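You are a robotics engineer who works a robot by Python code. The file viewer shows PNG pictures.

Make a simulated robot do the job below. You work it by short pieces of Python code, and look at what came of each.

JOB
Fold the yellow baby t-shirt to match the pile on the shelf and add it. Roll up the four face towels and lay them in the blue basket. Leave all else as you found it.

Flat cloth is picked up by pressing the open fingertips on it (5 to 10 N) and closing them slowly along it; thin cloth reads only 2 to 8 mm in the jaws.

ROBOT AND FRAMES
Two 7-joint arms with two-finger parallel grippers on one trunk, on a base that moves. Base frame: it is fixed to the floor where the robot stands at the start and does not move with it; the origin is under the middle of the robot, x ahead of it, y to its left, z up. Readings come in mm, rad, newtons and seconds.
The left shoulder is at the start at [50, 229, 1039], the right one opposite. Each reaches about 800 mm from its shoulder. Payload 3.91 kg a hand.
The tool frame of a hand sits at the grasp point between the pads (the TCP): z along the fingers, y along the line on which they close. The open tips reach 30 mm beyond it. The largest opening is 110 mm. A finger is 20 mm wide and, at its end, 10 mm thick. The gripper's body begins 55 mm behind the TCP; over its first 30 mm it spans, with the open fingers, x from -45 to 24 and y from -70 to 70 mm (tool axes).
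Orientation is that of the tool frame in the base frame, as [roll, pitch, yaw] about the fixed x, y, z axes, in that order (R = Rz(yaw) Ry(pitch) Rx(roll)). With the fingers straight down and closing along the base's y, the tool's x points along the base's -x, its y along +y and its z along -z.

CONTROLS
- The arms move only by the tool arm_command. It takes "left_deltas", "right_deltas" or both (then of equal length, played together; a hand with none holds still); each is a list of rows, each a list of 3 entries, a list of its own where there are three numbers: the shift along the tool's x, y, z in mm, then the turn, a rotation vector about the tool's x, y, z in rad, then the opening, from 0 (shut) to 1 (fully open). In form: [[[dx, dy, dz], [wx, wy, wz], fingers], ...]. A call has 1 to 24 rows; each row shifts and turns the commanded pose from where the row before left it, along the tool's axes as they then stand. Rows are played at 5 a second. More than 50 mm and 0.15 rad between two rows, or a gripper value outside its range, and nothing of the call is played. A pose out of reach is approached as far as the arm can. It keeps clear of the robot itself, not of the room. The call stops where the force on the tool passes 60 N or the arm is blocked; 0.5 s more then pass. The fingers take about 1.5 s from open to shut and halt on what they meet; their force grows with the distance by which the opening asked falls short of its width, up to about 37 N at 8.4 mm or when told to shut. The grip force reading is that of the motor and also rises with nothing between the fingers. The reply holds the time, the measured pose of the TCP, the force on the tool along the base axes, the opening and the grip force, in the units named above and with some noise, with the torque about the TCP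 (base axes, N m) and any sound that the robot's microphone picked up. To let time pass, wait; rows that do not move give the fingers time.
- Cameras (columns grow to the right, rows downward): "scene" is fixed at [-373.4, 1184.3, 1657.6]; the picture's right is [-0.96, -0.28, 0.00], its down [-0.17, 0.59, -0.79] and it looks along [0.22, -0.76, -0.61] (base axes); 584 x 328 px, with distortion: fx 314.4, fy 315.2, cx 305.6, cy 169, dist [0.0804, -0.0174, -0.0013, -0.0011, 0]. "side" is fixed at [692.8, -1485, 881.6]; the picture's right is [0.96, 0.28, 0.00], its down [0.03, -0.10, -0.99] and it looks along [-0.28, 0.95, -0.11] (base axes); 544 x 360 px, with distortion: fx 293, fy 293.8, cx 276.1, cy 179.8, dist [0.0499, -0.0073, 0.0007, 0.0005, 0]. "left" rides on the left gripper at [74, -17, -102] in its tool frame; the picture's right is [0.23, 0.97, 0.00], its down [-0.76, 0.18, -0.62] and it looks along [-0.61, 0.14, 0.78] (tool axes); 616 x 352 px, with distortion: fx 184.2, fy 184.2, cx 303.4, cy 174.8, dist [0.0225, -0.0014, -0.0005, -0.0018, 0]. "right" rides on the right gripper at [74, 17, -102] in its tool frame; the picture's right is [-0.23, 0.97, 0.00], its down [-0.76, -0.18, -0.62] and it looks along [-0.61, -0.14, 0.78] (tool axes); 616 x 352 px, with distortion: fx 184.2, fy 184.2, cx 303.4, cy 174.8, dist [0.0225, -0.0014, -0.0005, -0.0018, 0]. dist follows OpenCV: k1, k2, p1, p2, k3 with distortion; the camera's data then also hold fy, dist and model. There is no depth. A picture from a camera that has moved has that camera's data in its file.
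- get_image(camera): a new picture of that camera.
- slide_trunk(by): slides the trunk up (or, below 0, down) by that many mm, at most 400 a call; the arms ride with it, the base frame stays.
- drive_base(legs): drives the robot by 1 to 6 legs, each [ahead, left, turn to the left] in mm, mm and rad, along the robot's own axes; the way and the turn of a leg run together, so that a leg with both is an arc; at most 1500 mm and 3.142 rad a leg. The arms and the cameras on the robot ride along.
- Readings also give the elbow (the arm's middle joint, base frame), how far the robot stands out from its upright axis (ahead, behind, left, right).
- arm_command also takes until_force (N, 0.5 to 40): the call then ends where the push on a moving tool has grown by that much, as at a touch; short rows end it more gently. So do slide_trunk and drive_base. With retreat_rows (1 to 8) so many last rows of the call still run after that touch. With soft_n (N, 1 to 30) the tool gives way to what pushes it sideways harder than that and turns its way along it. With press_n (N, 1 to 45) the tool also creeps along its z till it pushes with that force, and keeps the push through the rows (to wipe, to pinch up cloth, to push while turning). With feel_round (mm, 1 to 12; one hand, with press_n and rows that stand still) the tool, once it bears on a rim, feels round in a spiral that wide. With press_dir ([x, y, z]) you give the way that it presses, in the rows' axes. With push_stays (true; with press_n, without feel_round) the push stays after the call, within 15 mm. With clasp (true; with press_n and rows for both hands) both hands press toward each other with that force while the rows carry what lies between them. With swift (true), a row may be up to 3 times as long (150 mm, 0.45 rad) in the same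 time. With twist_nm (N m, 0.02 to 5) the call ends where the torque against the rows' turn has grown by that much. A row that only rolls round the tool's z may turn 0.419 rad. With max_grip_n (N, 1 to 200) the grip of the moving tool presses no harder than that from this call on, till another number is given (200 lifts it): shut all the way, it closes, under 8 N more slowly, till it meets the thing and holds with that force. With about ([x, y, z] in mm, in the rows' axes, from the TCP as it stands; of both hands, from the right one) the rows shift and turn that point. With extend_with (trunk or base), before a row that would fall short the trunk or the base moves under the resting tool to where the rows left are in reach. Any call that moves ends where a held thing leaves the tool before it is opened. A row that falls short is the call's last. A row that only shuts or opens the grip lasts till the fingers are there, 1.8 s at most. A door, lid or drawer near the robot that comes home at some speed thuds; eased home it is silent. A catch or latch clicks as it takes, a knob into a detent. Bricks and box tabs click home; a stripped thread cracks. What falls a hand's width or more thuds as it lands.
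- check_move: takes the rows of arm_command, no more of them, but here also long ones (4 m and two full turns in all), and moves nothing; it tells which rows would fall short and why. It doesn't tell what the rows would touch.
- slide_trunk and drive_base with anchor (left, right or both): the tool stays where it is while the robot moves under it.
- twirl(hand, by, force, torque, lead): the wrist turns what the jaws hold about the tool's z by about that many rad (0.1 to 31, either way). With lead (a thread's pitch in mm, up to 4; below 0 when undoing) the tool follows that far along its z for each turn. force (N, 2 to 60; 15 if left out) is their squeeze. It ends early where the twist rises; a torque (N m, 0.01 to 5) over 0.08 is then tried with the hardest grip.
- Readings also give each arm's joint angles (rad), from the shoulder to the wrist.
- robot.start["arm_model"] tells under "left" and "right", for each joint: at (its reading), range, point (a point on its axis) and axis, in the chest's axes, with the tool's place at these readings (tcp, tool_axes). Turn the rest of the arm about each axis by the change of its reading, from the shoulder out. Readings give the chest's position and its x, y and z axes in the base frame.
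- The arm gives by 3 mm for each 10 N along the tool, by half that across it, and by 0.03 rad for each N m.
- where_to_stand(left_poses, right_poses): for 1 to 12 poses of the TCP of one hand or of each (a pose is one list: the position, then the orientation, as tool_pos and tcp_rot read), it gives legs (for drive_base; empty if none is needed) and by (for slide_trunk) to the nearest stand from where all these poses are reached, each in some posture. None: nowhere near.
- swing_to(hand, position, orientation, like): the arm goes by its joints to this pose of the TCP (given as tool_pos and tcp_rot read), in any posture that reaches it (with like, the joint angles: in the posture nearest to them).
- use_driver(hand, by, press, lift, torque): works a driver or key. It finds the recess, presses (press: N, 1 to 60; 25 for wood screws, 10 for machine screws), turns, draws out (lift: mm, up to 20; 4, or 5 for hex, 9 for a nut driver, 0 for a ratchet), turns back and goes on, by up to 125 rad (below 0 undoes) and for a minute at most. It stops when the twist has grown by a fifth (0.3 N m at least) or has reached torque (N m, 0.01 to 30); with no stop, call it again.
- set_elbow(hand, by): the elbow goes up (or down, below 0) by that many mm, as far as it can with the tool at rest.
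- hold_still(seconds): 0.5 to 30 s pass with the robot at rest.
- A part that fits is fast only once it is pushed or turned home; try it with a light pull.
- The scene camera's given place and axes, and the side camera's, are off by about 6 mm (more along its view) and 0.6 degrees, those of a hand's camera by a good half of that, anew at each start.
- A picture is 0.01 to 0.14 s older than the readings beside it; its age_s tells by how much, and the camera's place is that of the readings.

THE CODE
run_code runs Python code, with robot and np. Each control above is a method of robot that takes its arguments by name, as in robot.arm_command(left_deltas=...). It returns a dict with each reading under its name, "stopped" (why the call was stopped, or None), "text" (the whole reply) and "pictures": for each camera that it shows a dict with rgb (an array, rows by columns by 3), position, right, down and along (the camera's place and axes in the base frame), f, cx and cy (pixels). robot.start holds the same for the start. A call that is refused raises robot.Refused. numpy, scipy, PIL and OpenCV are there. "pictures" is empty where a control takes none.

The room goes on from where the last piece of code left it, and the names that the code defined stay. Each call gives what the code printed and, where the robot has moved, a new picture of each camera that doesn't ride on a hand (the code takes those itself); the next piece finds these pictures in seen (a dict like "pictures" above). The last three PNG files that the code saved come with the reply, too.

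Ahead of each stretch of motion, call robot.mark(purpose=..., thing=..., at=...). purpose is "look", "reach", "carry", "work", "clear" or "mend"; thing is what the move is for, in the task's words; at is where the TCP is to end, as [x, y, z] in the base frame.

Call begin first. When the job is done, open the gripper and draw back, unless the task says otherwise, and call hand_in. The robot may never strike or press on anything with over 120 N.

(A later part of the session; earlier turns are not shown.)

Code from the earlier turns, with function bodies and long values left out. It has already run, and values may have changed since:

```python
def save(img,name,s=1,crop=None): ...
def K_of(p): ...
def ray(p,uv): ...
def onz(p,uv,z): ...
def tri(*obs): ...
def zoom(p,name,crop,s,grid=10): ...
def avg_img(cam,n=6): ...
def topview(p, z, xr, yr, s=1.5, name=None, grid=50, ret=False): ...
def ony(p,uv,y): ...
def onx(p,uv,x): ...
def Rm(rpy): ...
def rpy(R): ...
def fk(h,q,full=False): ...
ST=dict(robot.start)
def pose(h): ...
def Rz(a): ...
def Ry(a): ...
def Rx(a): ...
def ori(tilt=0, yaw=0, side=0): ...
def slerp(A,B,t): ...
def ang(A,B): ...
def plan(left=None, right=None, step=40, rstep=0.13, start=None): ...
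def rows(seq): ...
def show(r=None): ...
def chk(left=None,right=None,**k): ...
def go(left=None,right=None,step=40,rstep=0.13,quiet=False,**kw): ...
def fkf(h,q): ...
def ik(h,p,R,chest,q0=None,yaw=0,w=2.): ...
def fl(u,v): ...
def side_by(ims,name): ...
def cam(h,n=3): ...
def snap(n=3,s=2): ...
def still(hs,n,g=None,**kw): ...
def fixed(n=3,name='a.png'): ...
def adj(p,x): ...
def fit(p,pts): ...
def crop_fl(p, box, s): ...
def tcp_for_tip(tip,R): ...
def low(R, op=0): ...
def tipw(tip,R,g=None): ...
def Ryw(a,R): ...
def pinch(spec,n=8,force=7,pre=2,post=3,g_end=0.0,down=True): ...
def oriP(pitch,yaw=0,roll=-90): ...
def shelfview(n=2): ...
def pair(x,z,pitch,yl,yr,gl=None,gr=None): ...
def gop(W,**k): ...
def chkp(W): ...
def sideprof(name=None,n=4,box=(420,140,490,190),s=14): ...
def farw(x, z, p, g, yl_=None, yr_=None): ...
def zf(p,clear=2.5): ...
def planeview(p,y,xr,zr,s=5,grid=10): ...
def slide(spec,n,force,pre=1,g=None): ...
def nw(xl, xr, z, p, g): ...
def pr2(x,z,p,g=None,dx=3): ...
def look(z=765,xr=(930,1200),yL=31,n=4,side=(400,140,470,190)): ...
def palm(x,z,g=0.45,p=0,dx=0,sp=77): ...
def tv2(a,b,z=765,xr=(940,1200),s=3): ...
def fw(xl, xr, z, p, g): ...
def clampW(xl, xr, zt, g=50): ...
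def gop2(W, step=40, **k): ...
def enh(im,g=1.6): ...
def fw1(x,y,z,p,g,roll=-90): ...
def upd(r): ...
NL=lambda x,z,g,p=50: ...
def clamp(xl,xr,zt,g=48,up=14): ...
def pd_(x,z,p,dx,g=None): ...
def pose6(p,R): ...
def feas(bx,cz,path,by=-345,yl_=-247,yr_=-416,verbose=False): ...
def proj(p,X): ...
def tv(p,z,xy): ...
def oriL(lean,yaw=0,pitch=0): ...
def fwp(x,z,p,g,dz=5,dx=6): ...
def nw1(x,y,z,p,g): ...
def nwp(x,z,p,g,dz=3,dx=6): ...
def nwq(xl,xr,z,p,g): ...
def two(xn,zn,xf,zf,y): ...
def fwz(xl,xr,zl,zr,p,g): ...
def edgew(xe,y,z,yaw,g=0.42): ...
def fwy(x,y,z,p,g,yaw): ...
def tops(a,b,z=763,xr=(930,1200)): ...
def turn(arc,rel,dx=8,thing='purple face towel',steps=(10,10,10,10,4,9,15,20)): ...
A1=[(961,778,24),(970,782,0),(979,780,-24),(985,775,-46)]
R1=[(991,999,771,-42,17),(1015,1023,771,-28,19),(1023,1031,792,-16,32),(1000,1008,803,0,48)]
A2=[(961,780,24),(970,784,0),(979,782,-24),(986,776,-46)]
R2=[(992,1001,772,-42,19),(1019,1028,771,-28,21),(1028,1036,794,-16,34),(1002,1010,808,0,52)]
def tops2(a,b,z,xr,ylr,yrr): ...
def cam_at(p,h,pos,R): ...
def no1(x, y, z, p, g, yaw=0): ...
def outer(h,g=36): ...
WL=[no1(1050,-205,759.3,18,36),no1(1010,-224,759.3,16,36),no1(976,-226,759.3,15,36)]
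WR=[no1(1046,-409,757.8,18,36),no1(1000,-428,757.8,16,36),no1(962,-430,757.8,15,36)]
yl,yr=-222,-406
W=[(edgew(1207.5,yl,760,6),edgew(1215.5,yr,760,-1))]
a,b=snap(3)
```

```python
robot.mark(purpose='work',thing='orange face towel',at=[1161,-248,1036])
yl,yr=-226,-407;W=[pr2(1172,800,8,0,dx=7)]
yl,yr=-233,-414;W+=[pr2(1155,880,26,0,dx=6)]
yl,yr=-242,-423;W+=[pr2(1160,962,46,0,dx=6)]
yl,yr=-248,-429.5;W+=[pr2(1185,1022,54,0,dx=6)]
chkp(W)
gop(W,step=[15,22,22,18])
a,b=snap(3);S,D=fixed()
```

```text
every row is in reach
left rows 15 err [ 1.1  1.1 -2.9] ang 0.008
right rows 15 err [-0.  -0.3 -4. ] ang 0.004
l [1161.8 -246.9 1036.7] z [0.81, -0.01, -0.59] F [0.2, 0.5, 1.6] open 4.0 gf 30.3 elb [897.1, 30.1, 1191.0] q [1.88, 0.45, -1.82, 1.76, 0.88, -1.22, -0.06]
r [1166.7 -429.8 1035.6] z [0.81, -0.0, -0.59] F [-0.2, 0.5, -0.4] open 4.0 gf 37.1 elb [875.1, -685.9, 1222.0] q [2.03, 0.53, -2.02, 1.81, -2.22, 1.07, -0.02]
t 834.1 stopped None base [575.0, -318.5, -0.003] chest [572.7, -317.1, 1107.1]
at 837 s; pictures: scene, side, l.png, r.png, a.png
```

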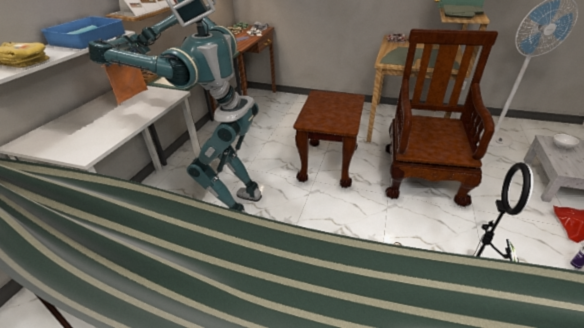

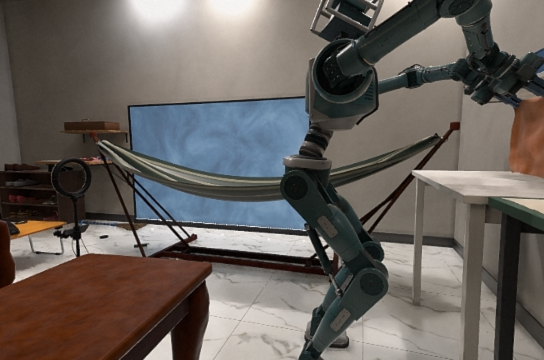

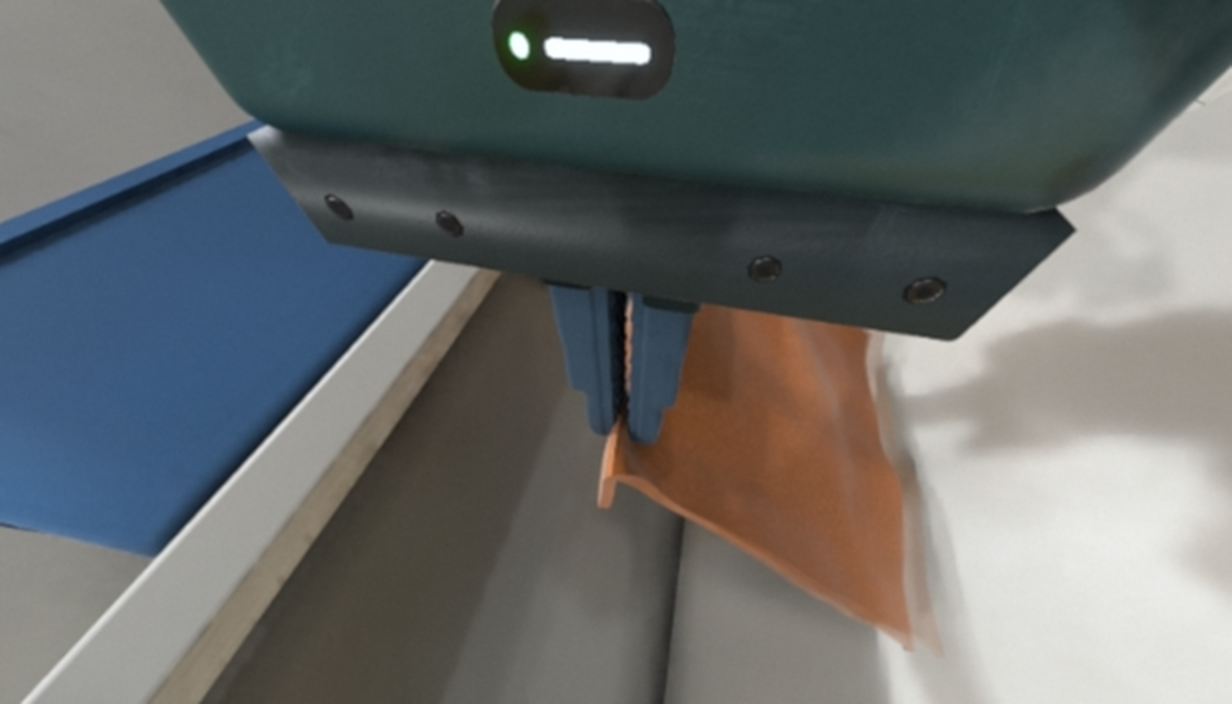

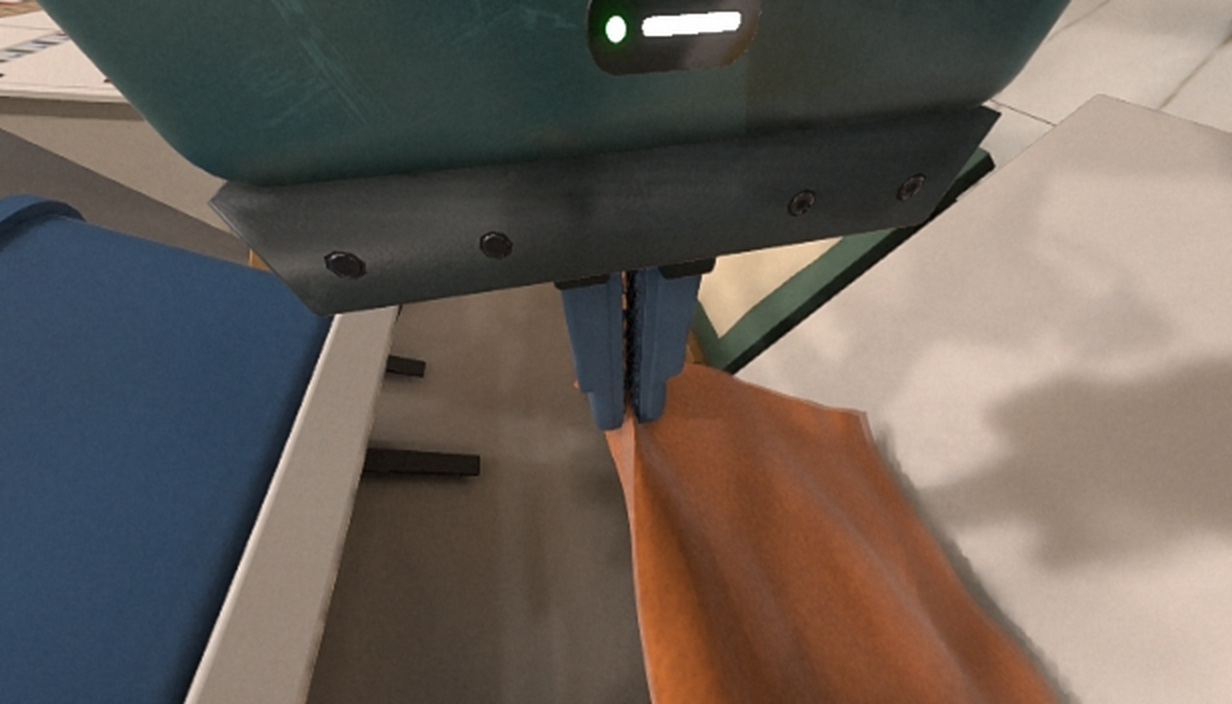

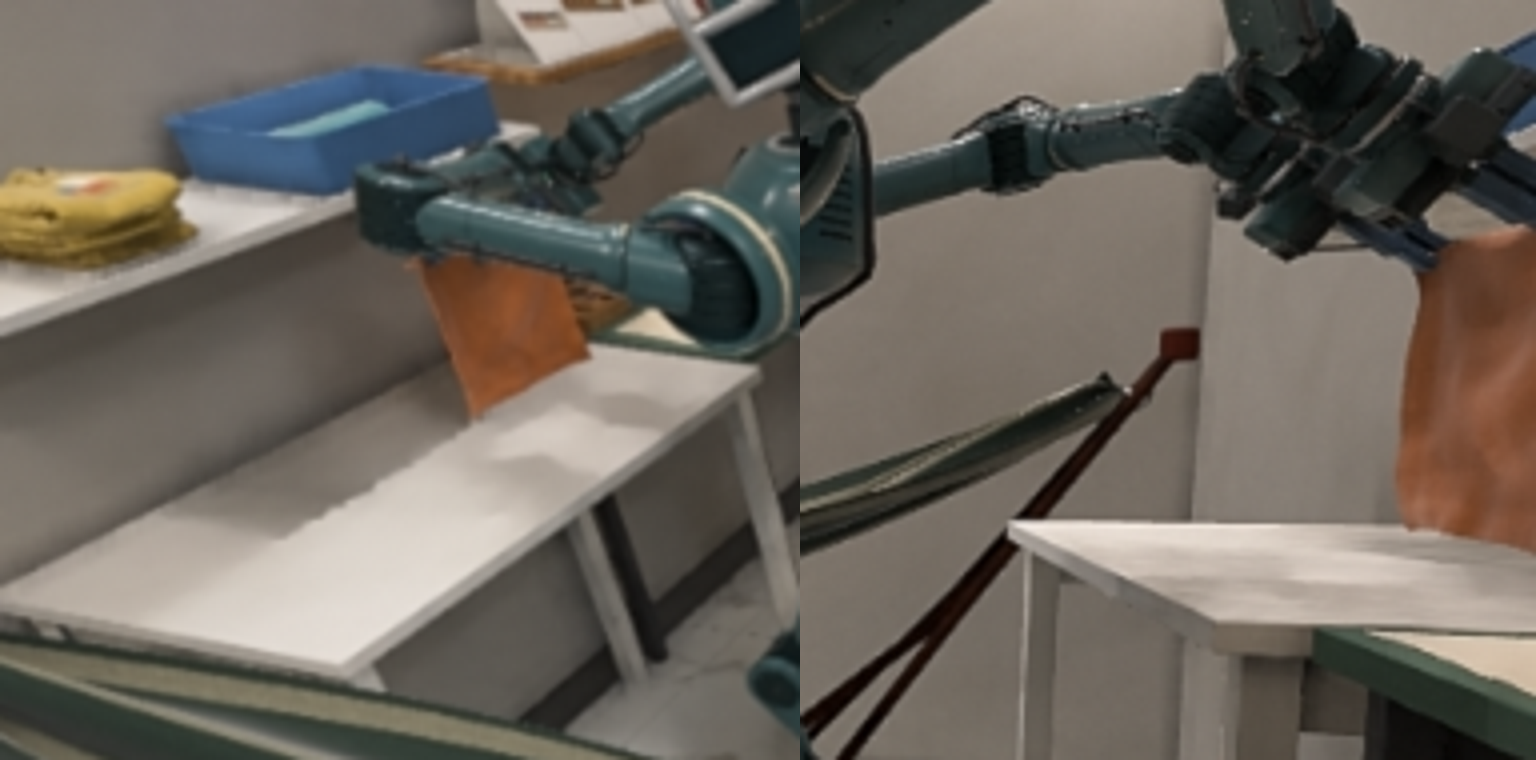

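```python
W=[pr2(1198,1007,54,0,6),pr2(1181,978,54,0,6),pr2(1140,932,50,0,6),pr2(1075,874,42,0,6),pr2(1010,824,28,0,6),pr2(962,789,10,0,6),pr2(972,788,-15,0,6),pr2(988,782,-35,0,6),pr2(1000,773,-46,0,6)]
chkp(W)
robot.mark(purpose='work',thing='orange face towel',at=[957,-248,819])
gop(W[:6],step=[12,12,15,20,20,16],rstep=0.12)
a,b=snap(3)
```

```text
every row is in reach
left rows 22 err [ 0.1 -1.7 -0.3] ang 0.004
right rows 22 err [-0.5  0.2 -0.5] ang 0.004
l [ 956.9 -249.7  818.2] z [0.18, -0.0, -0.98] F [0.2, 0.8, 1.2] open 4.0 gf 29.7 elb [906.9, 36.0, 1099.1] q [1.57, 0.47, -1.92, 2.03, 1.23, -1.27, 0.07]
r [ 962.3 -429.3  818. ] z [0.17, 0.0, -0.99] F [-0.2, -0.1, 0.2] open 4.0 gf 36.6 elb [893.0, -694.9, 1143.1] q [1.74, 0.55, -2.12, 2.08, -1.86, 1.1, 0.03]
t 841.7 stopped None base [575.0, -318.5, -0.003] chest [572.7, -317.1, 1106.8]
at 842 s; pictures: scene, side, l.png, r.png
```

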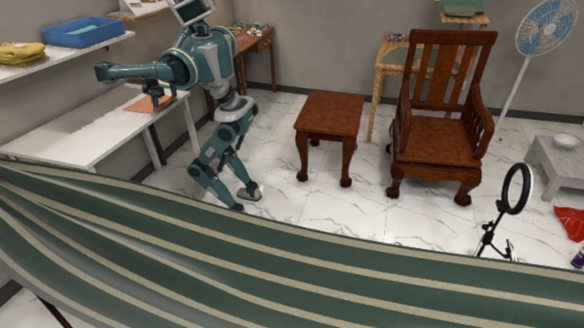

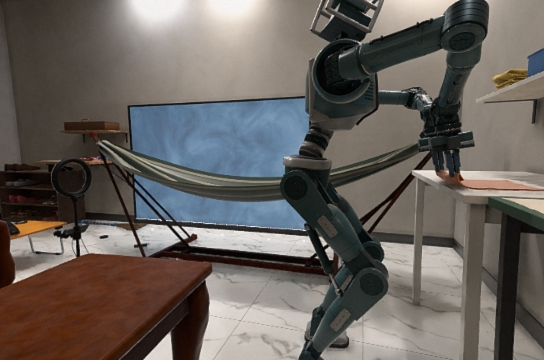

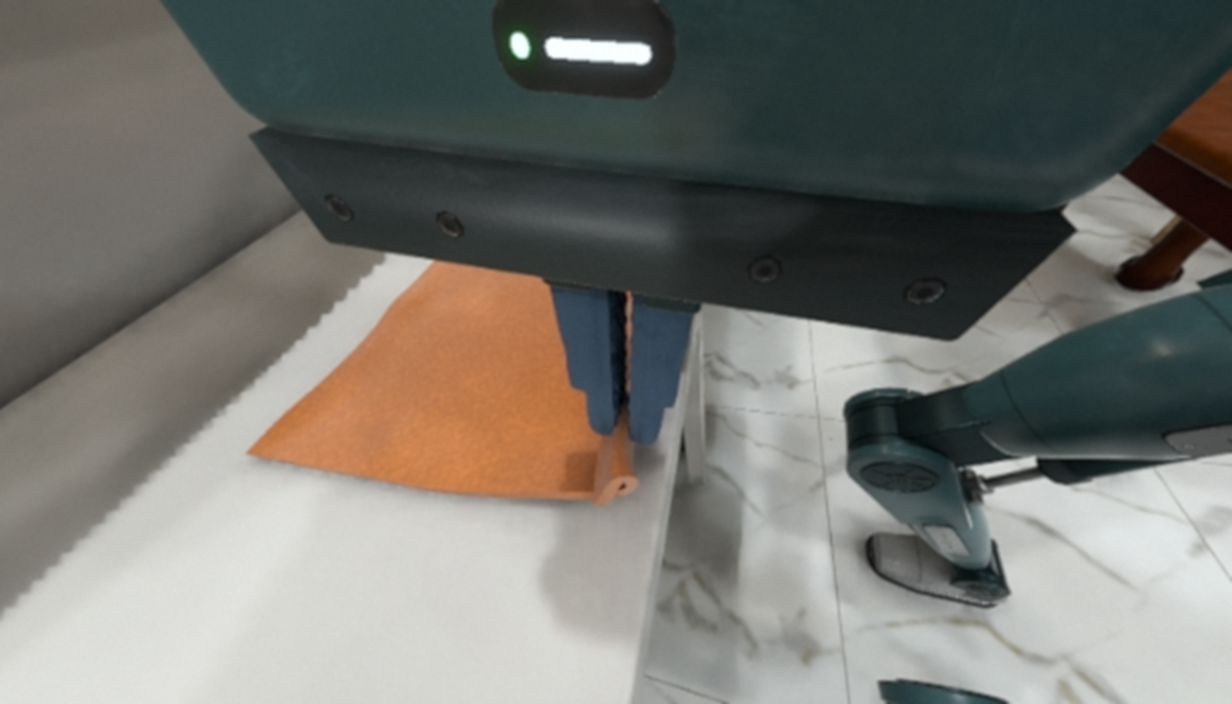

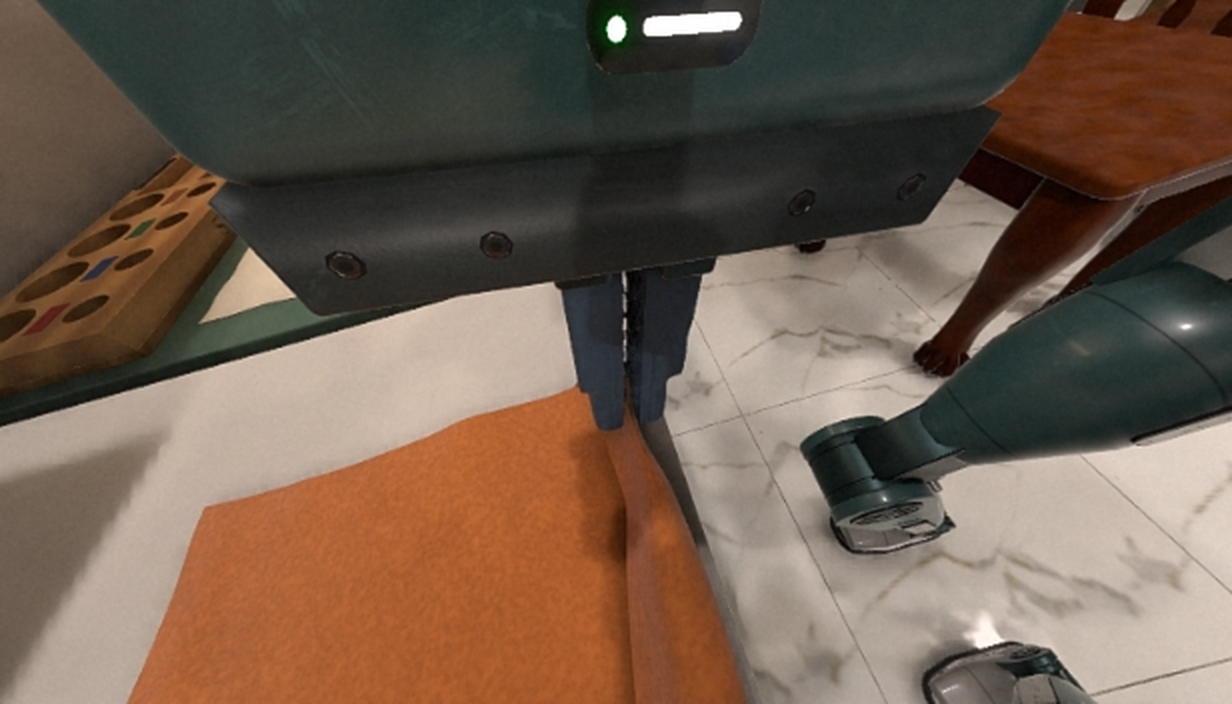

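```python
robot.mark(purpose='work',thing='orange face towel',at=[1022,-248,794])
Wr=[fw(1005,1011,768.5,-46,0),fw(1010,1016,768,-46,0),fw(1012,1018,768.5,-43,16),fw(1029,1035,772,-32,18),fw(1033,1039,795,-18,34)]
yl,yr=-250,-419
Wh=[fw(1005,1012,800,0,48)]
chkp(W[6:]+Wr+Wh)
gop(W[6:]+Wr[:2],step=[10,10,10,6,5],rstep=0.145,quiet=True)
robot.mark(purpose='clear',thing='orange face towel',at=[981,-250,830])
gop(Wr[2:]+Wh,step=[3,9,15,20],rstep=0.145)
a,b=snap(4)
tops2(a,b,763,(930,1100),(-360,-190),(-490,-320))
```

```text
every row is in reach
left rows 9 err [ 0.2  0.4 -0.5] ang 0.005
right rows 9 err [-0.5  0.2 -0.2] ang 0.006
l [ 981.2 -249.6  829.5] z [-0.0, -0.0, -1.0] F [0.5, 0.3, 1.6] open 48.2 gf 0.1 elb [910.0, 29.1, 1109.1] q [1.6, 0.45, -1.89, 1.84, 1.52, -1.27, -0.18]
r [ 987.5 -418.8  829.8] z [-0.0, -0.01, -1.0] F [-0.4, 0.1, -0.2] open 48.2 gf 0.0 elb [901.7, -673.1, 1153.9] q [1.78, 0.48, -2.1, 1.86, -1.51, 1.11, -0.25]
t 847.6 stopped None base [575.0, -318.5, -0.003] chest [572.6, -317.2, 1106.9]
at 848 s; pictures: scene, side, l.png, r.png, t.png
```

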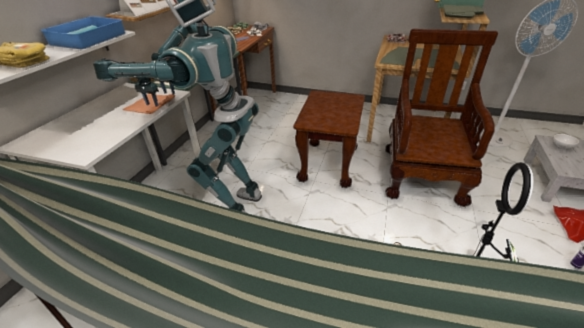

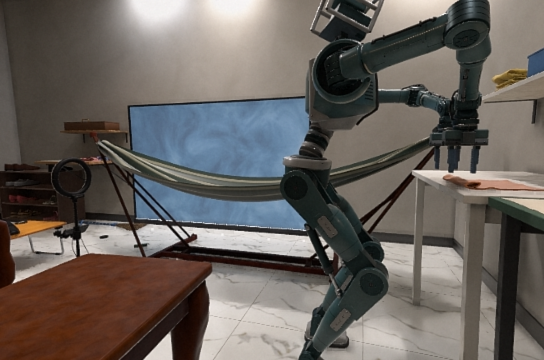

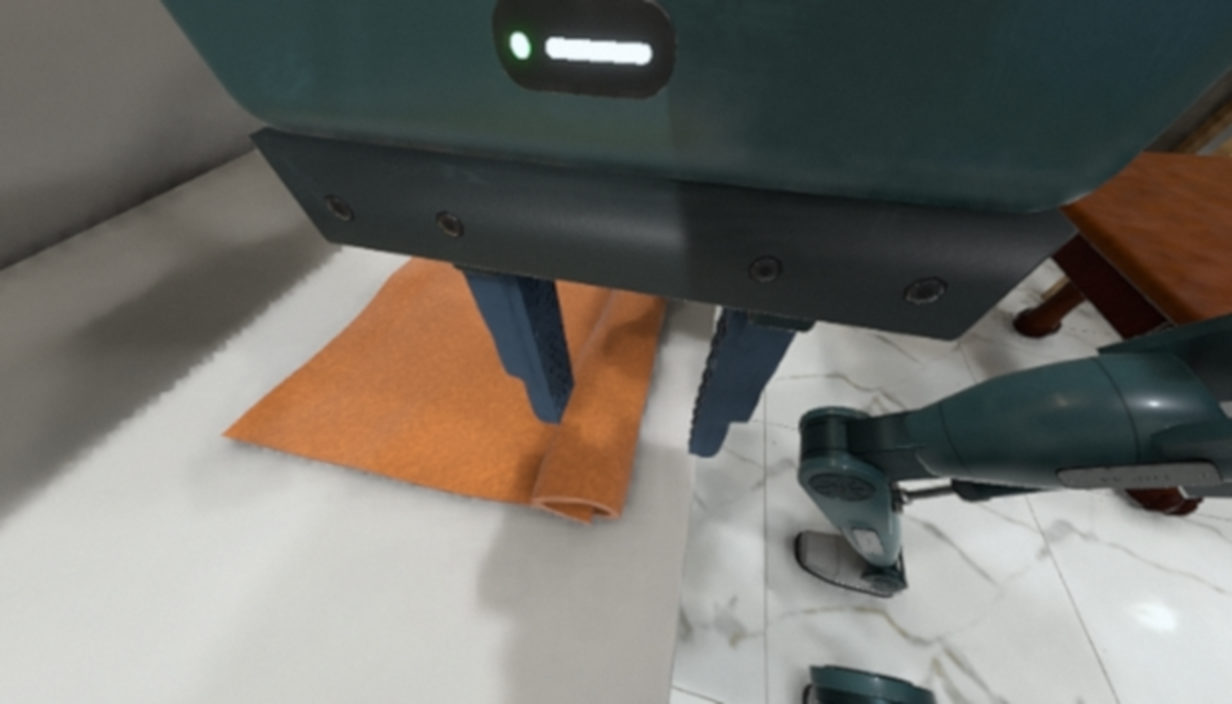

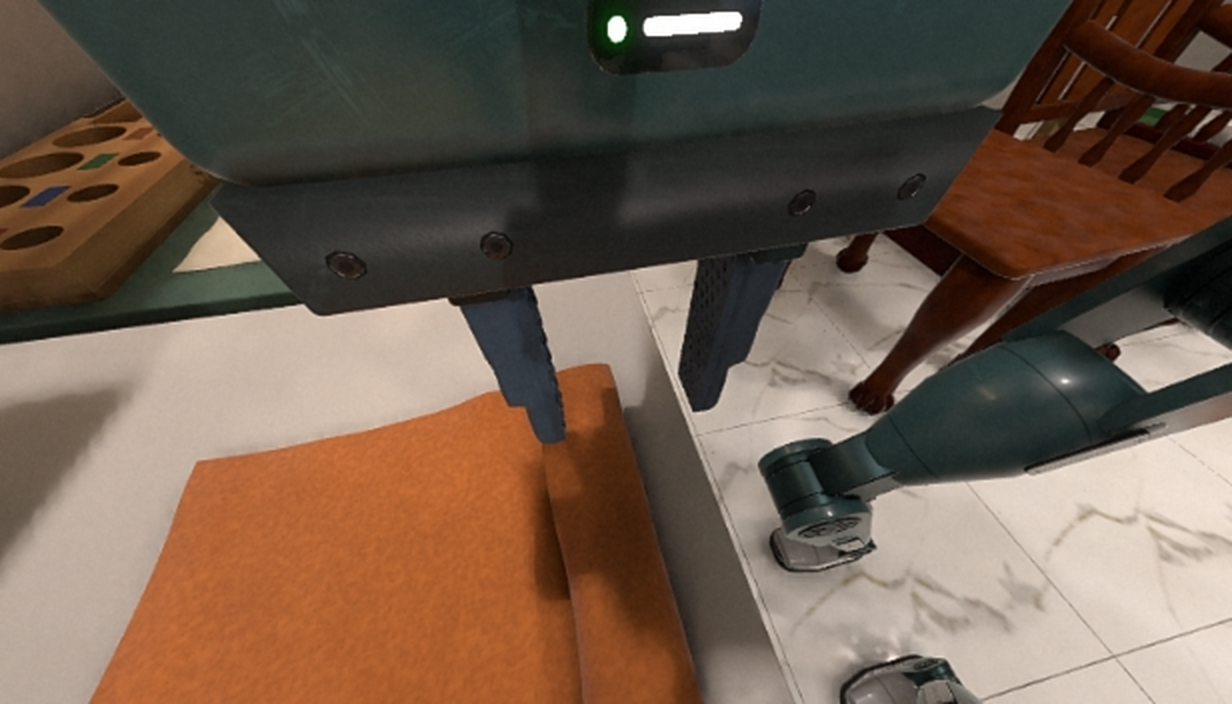

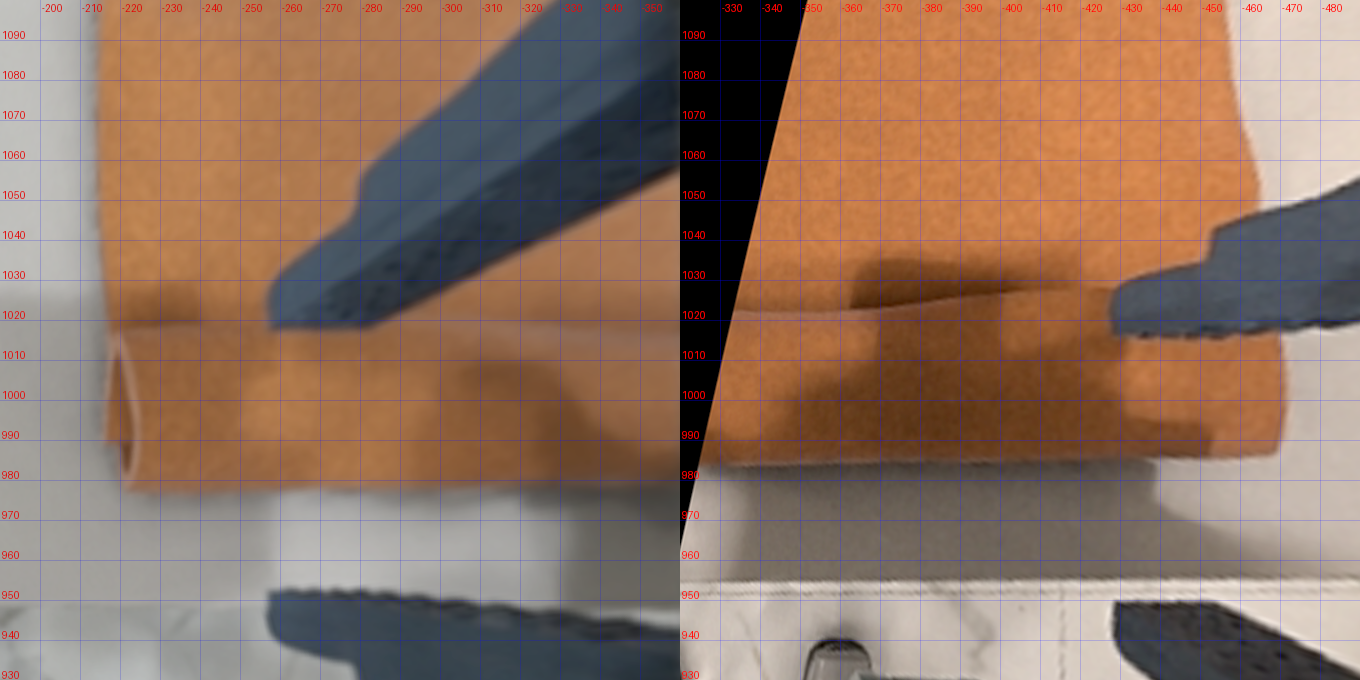

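```python
robot.mark(purpose='reach',thing='orange face towel',at=[930,-250,790])
ok=clamp(1004,1012,765);print(ok)
a,b=snap(3)
```

```text
clamp err [0.5 0.7]
l [ 929.4 -250.1  790.1] z [0.74, -0.0, -0.67] F [0.4, 0.7, 1.4] open 8.8 gf 22.2 elb [921.0, -17.0, 1055.9] q [1.45, 0.28, -2.25, 2.25, 0.31, -1.65, 0.71]
r [ 938.  -418.8  790.2] z [0.74, 0.0, -0.67] F [0.2, 0.3, -0.3] open 6.6 gf 20.7 elb [928.0, -604.9, 1114.9] q [1.65, 0.23, -2.47, 2.3, -2.8, 1.52, 0.92]
t 851.9 stopped None base [574.9, -318.5, -0.003] chest [572.6, -317.1, 1105.3]
True
at 852 s; pictures: scene, side, l.png, r.png
```

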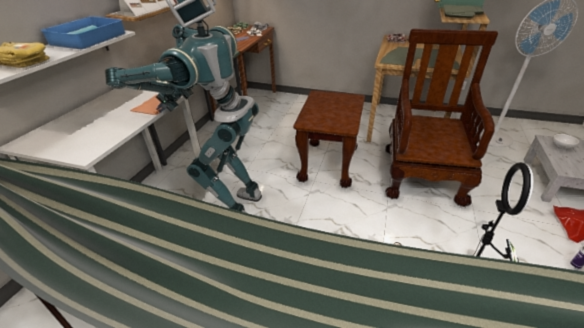

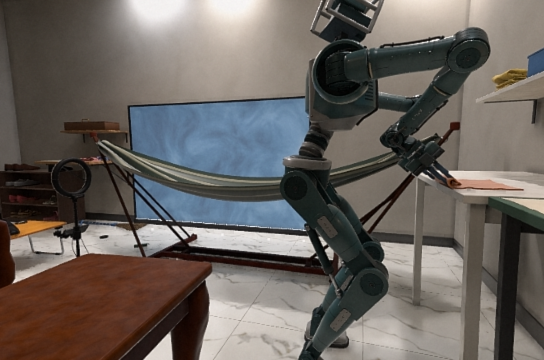

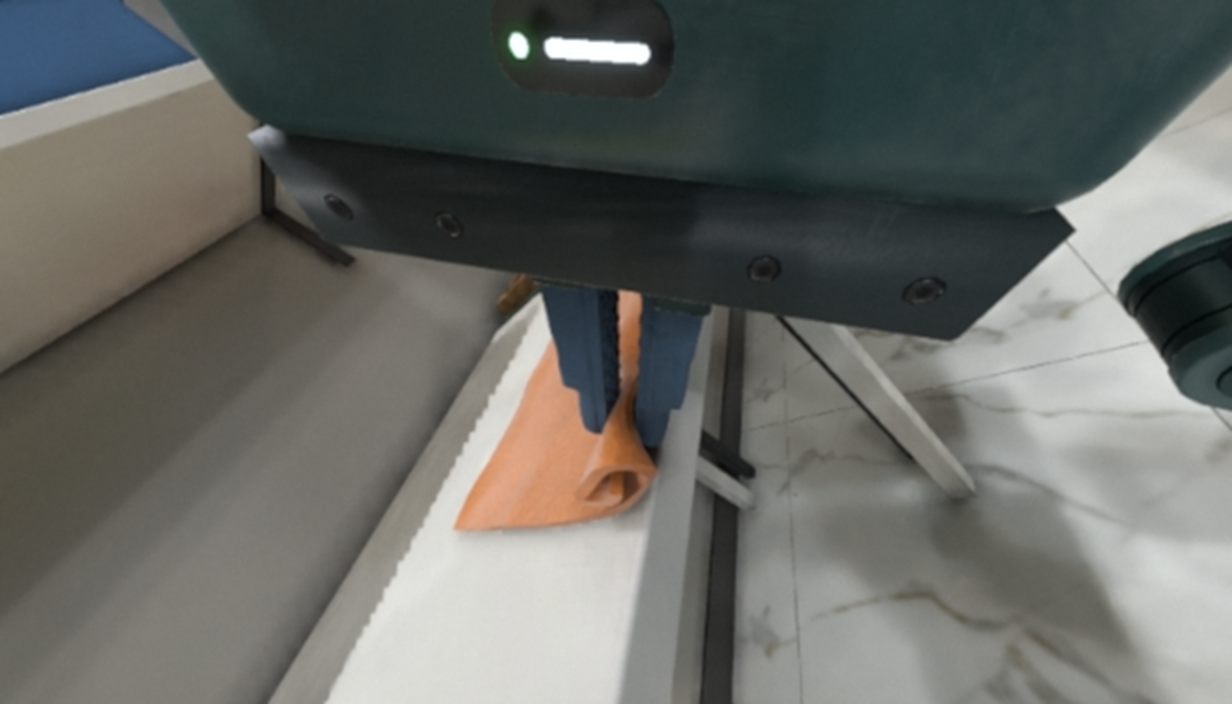

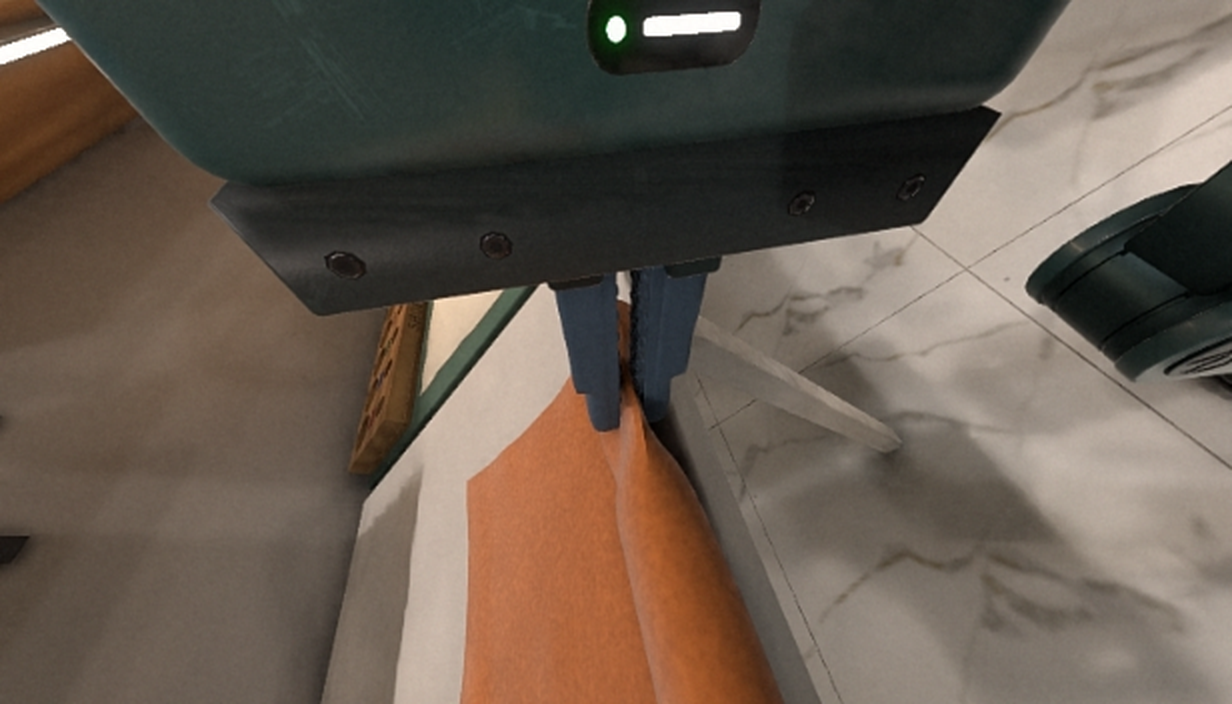

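```python
turn(A1,R1,thing='orange face towel')
a,b=snap(3);tops2(a,b,765,(930,1150),(-360,-190),(-490,-320))
```

```text
left rows 8 err [ 1.2  0.  -0.3] ang 0.01
right rows 8 err [ 0.4 -0.2  0. ] ang 0.005
l [ 977.2 -250.   832.7] z [0.01, 0.0, -1.0] F [0.5, 0.8, 1.4] open 48.0 gf 0.0 elb [910.9, 25.1, 1125.0] q [1.66, 0.43, -1.94, 1.85, 1.55, -1.23, -0.15]
r [ 984.4 -419.2  833. ] z [0.0, -0.0, -1.0] F [-0.2, -0.1, 0.0] open 47.5 gf 0.1 elb [901.0, -667.0, 1172.9] q [1.84, 0.45, -2.18, 1.88, -1.47, 1.04, -0.24]
t 856.8 stopped None base [575.0, -318.5, -0.003] chest [572.7, -317.0, 1107.0]
at 857 s; pictures: scene, side, l.png, r.png, t.png
```

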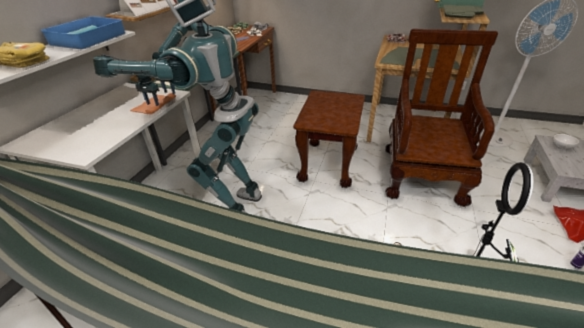

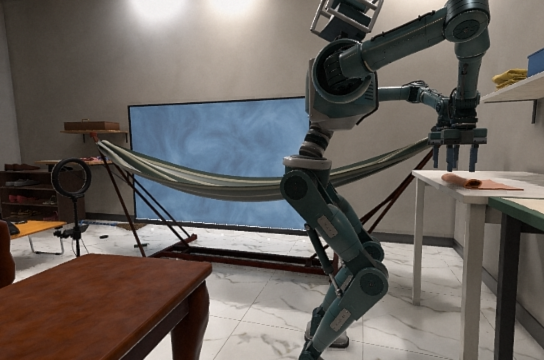

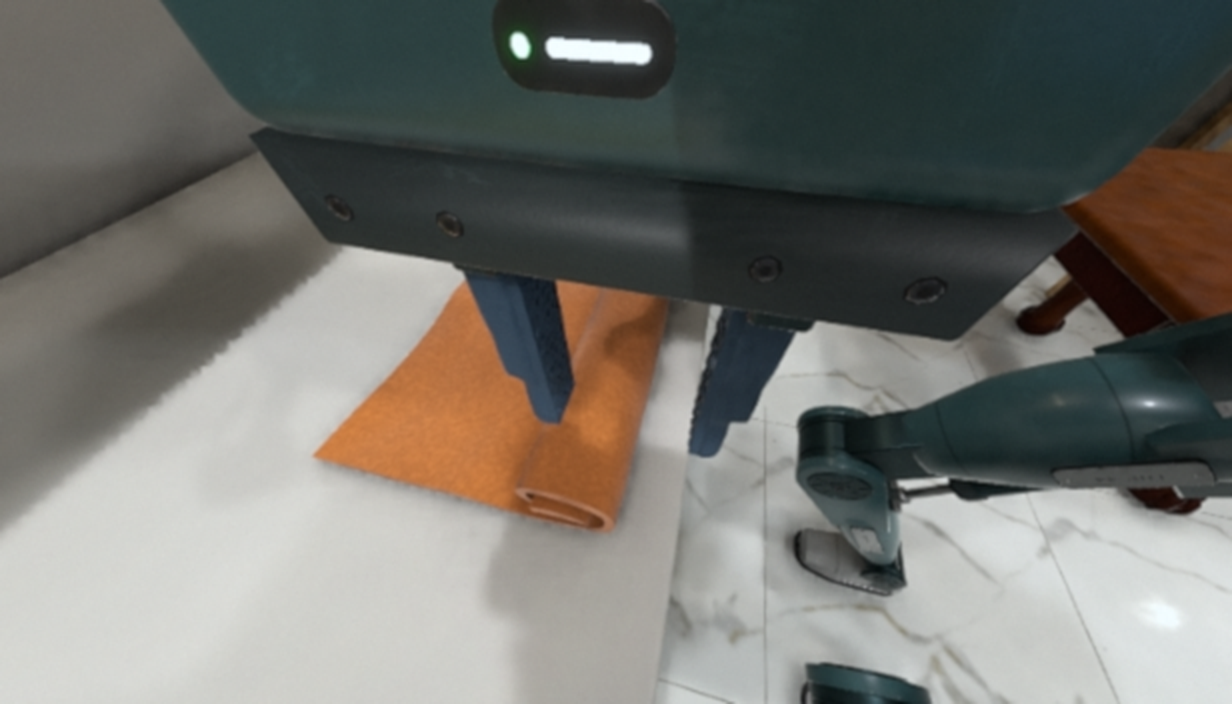

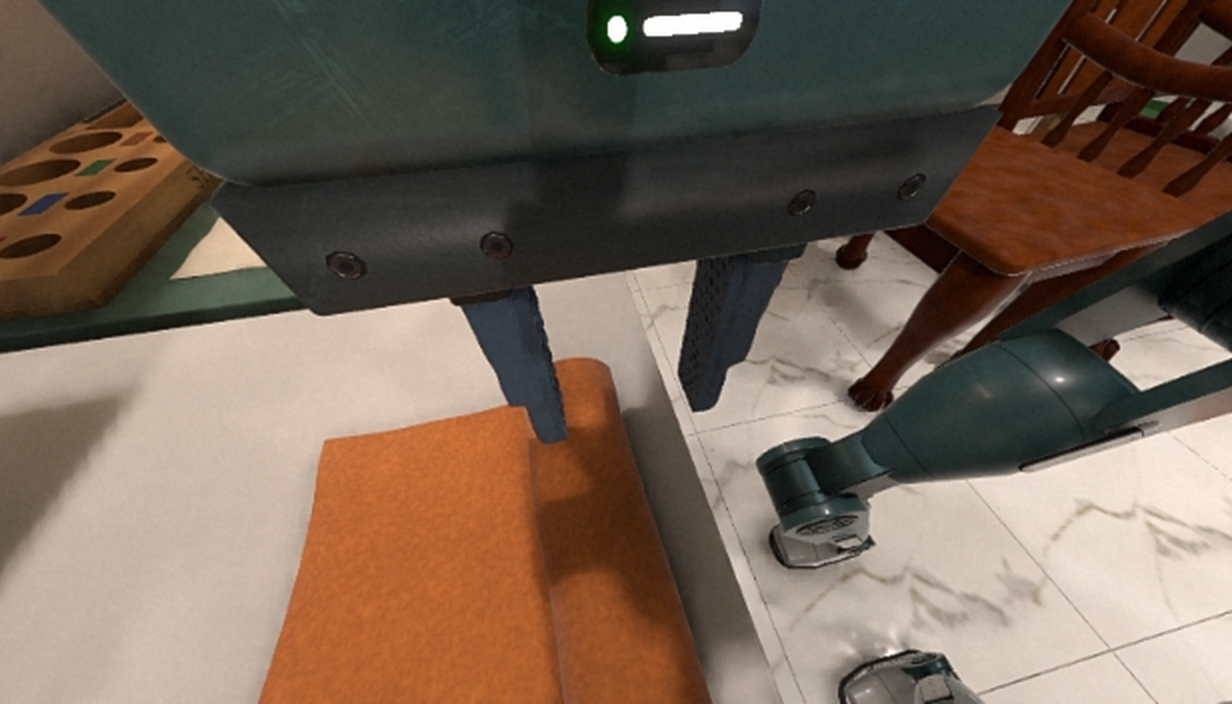

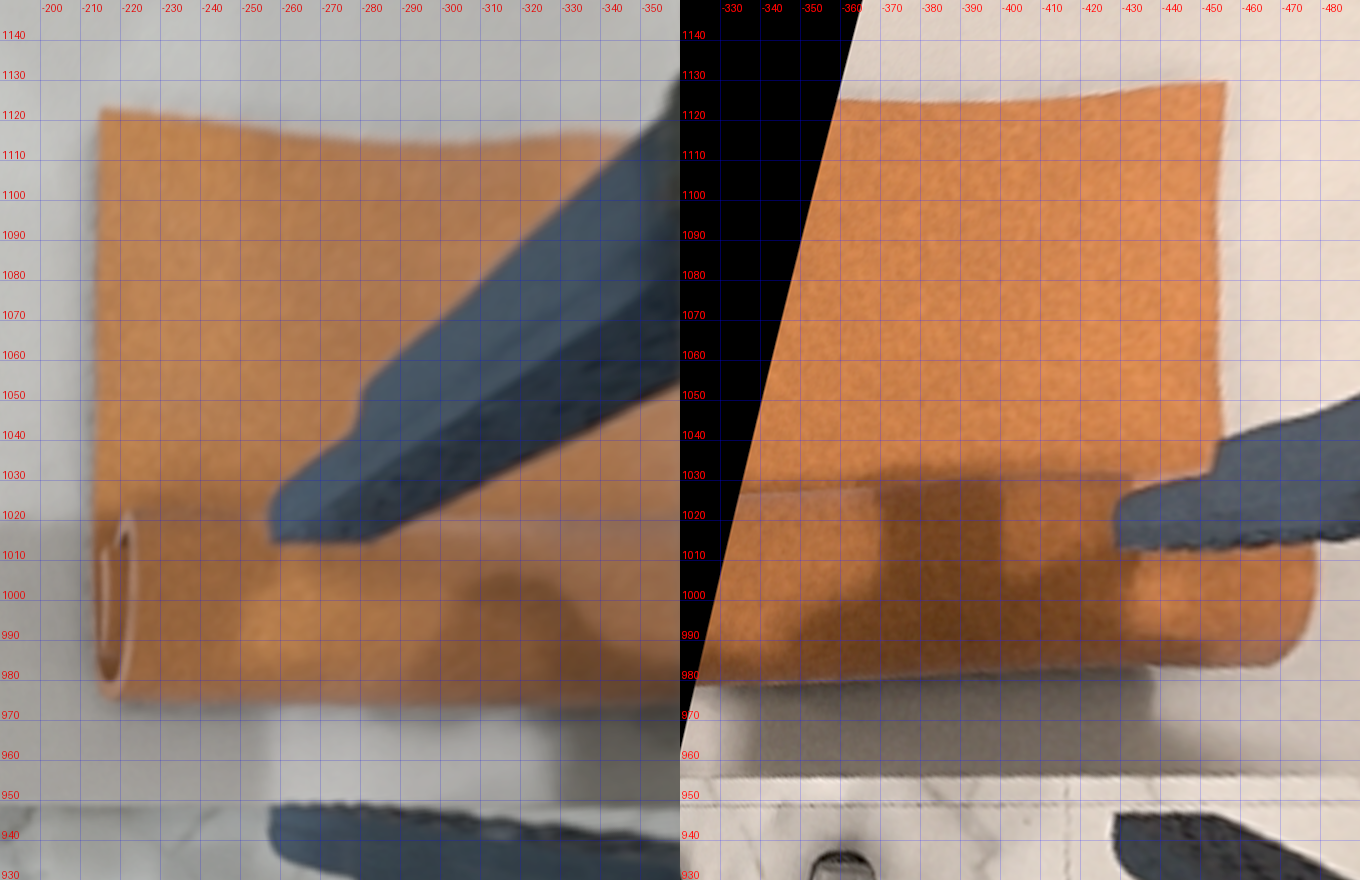

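```python
robot.mark(purpose='reach',thing='orange face towel',at=[930,-250,792])
ok=clamp(1004.5,1013.5,767.5,up=18);print(ok)
if ok and min(ST['left_opening'],ST['right_opening'])>7.5:
    a0,b0=snap(1)
    turn(A2,R2,thing='orange face towel')
a,b=snap(3);tops2(a,b,767,(930,1130),(-360,-190),(-490,-320))
```

```text
clamp err [1.2 1. ]
l [ 928.4 -249.9  792.6] z [0.74, -0.01, -0.67] F [0.8, -0.3, 1.7] open 9.7 gf 36.7 elb [925.0, -28.1, 1070.0] q [1.49, 0.24, -2.29, 2.26, 0.34, -1.63, 0.76]
r [ 936.7 -418.8  791.9] z [0.75, -0.0, -0.67] F [0.0, 1.4, -0.3] open 8.6 gf 37.1 elb [928.1, -604.0, 1115.0] q [1.65, 0.23, -2.47, 2.3, -2.81, 1.53, 0.92]
t 861.7 stopped None base [574.9, -318.5, -0.003] chest [572.4, -317.0, 1106.9]
True
left rows 10 err [-0.1  0.3 -0.2] ang 0.011
right rows 10 err [-0.2 -0.7 -0.5] ang 0.01
l [ 975.9 -249.7  837.8] z [-0.0, 0.01, -1.0] F [0.4, 1.3, 1.3] open 52.1 gf 0.1 elb [912.0, 18.9, 1143.1] q [1.72, 0.41, -2.0, 1.86, 1.6, -1.19, -0.16]
r [ 983.8 -419.7  837.5] z [0.01, -0.01, -1.0] F [-0.2, 0.3, 0.0] open 51.7 gf 0.1 elb [900.0, -669.0, 1172.0] q [1.84, 0.46, -2.15, 1.89, -1.48, 1.07, -0.24]
t 867.0 stopped None base [574.9, -318.5, -0.003] chest [572.5, -317.1, 1106.6]
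at 867 s; pictures: scene, side, l.png, r.png, t.png
```

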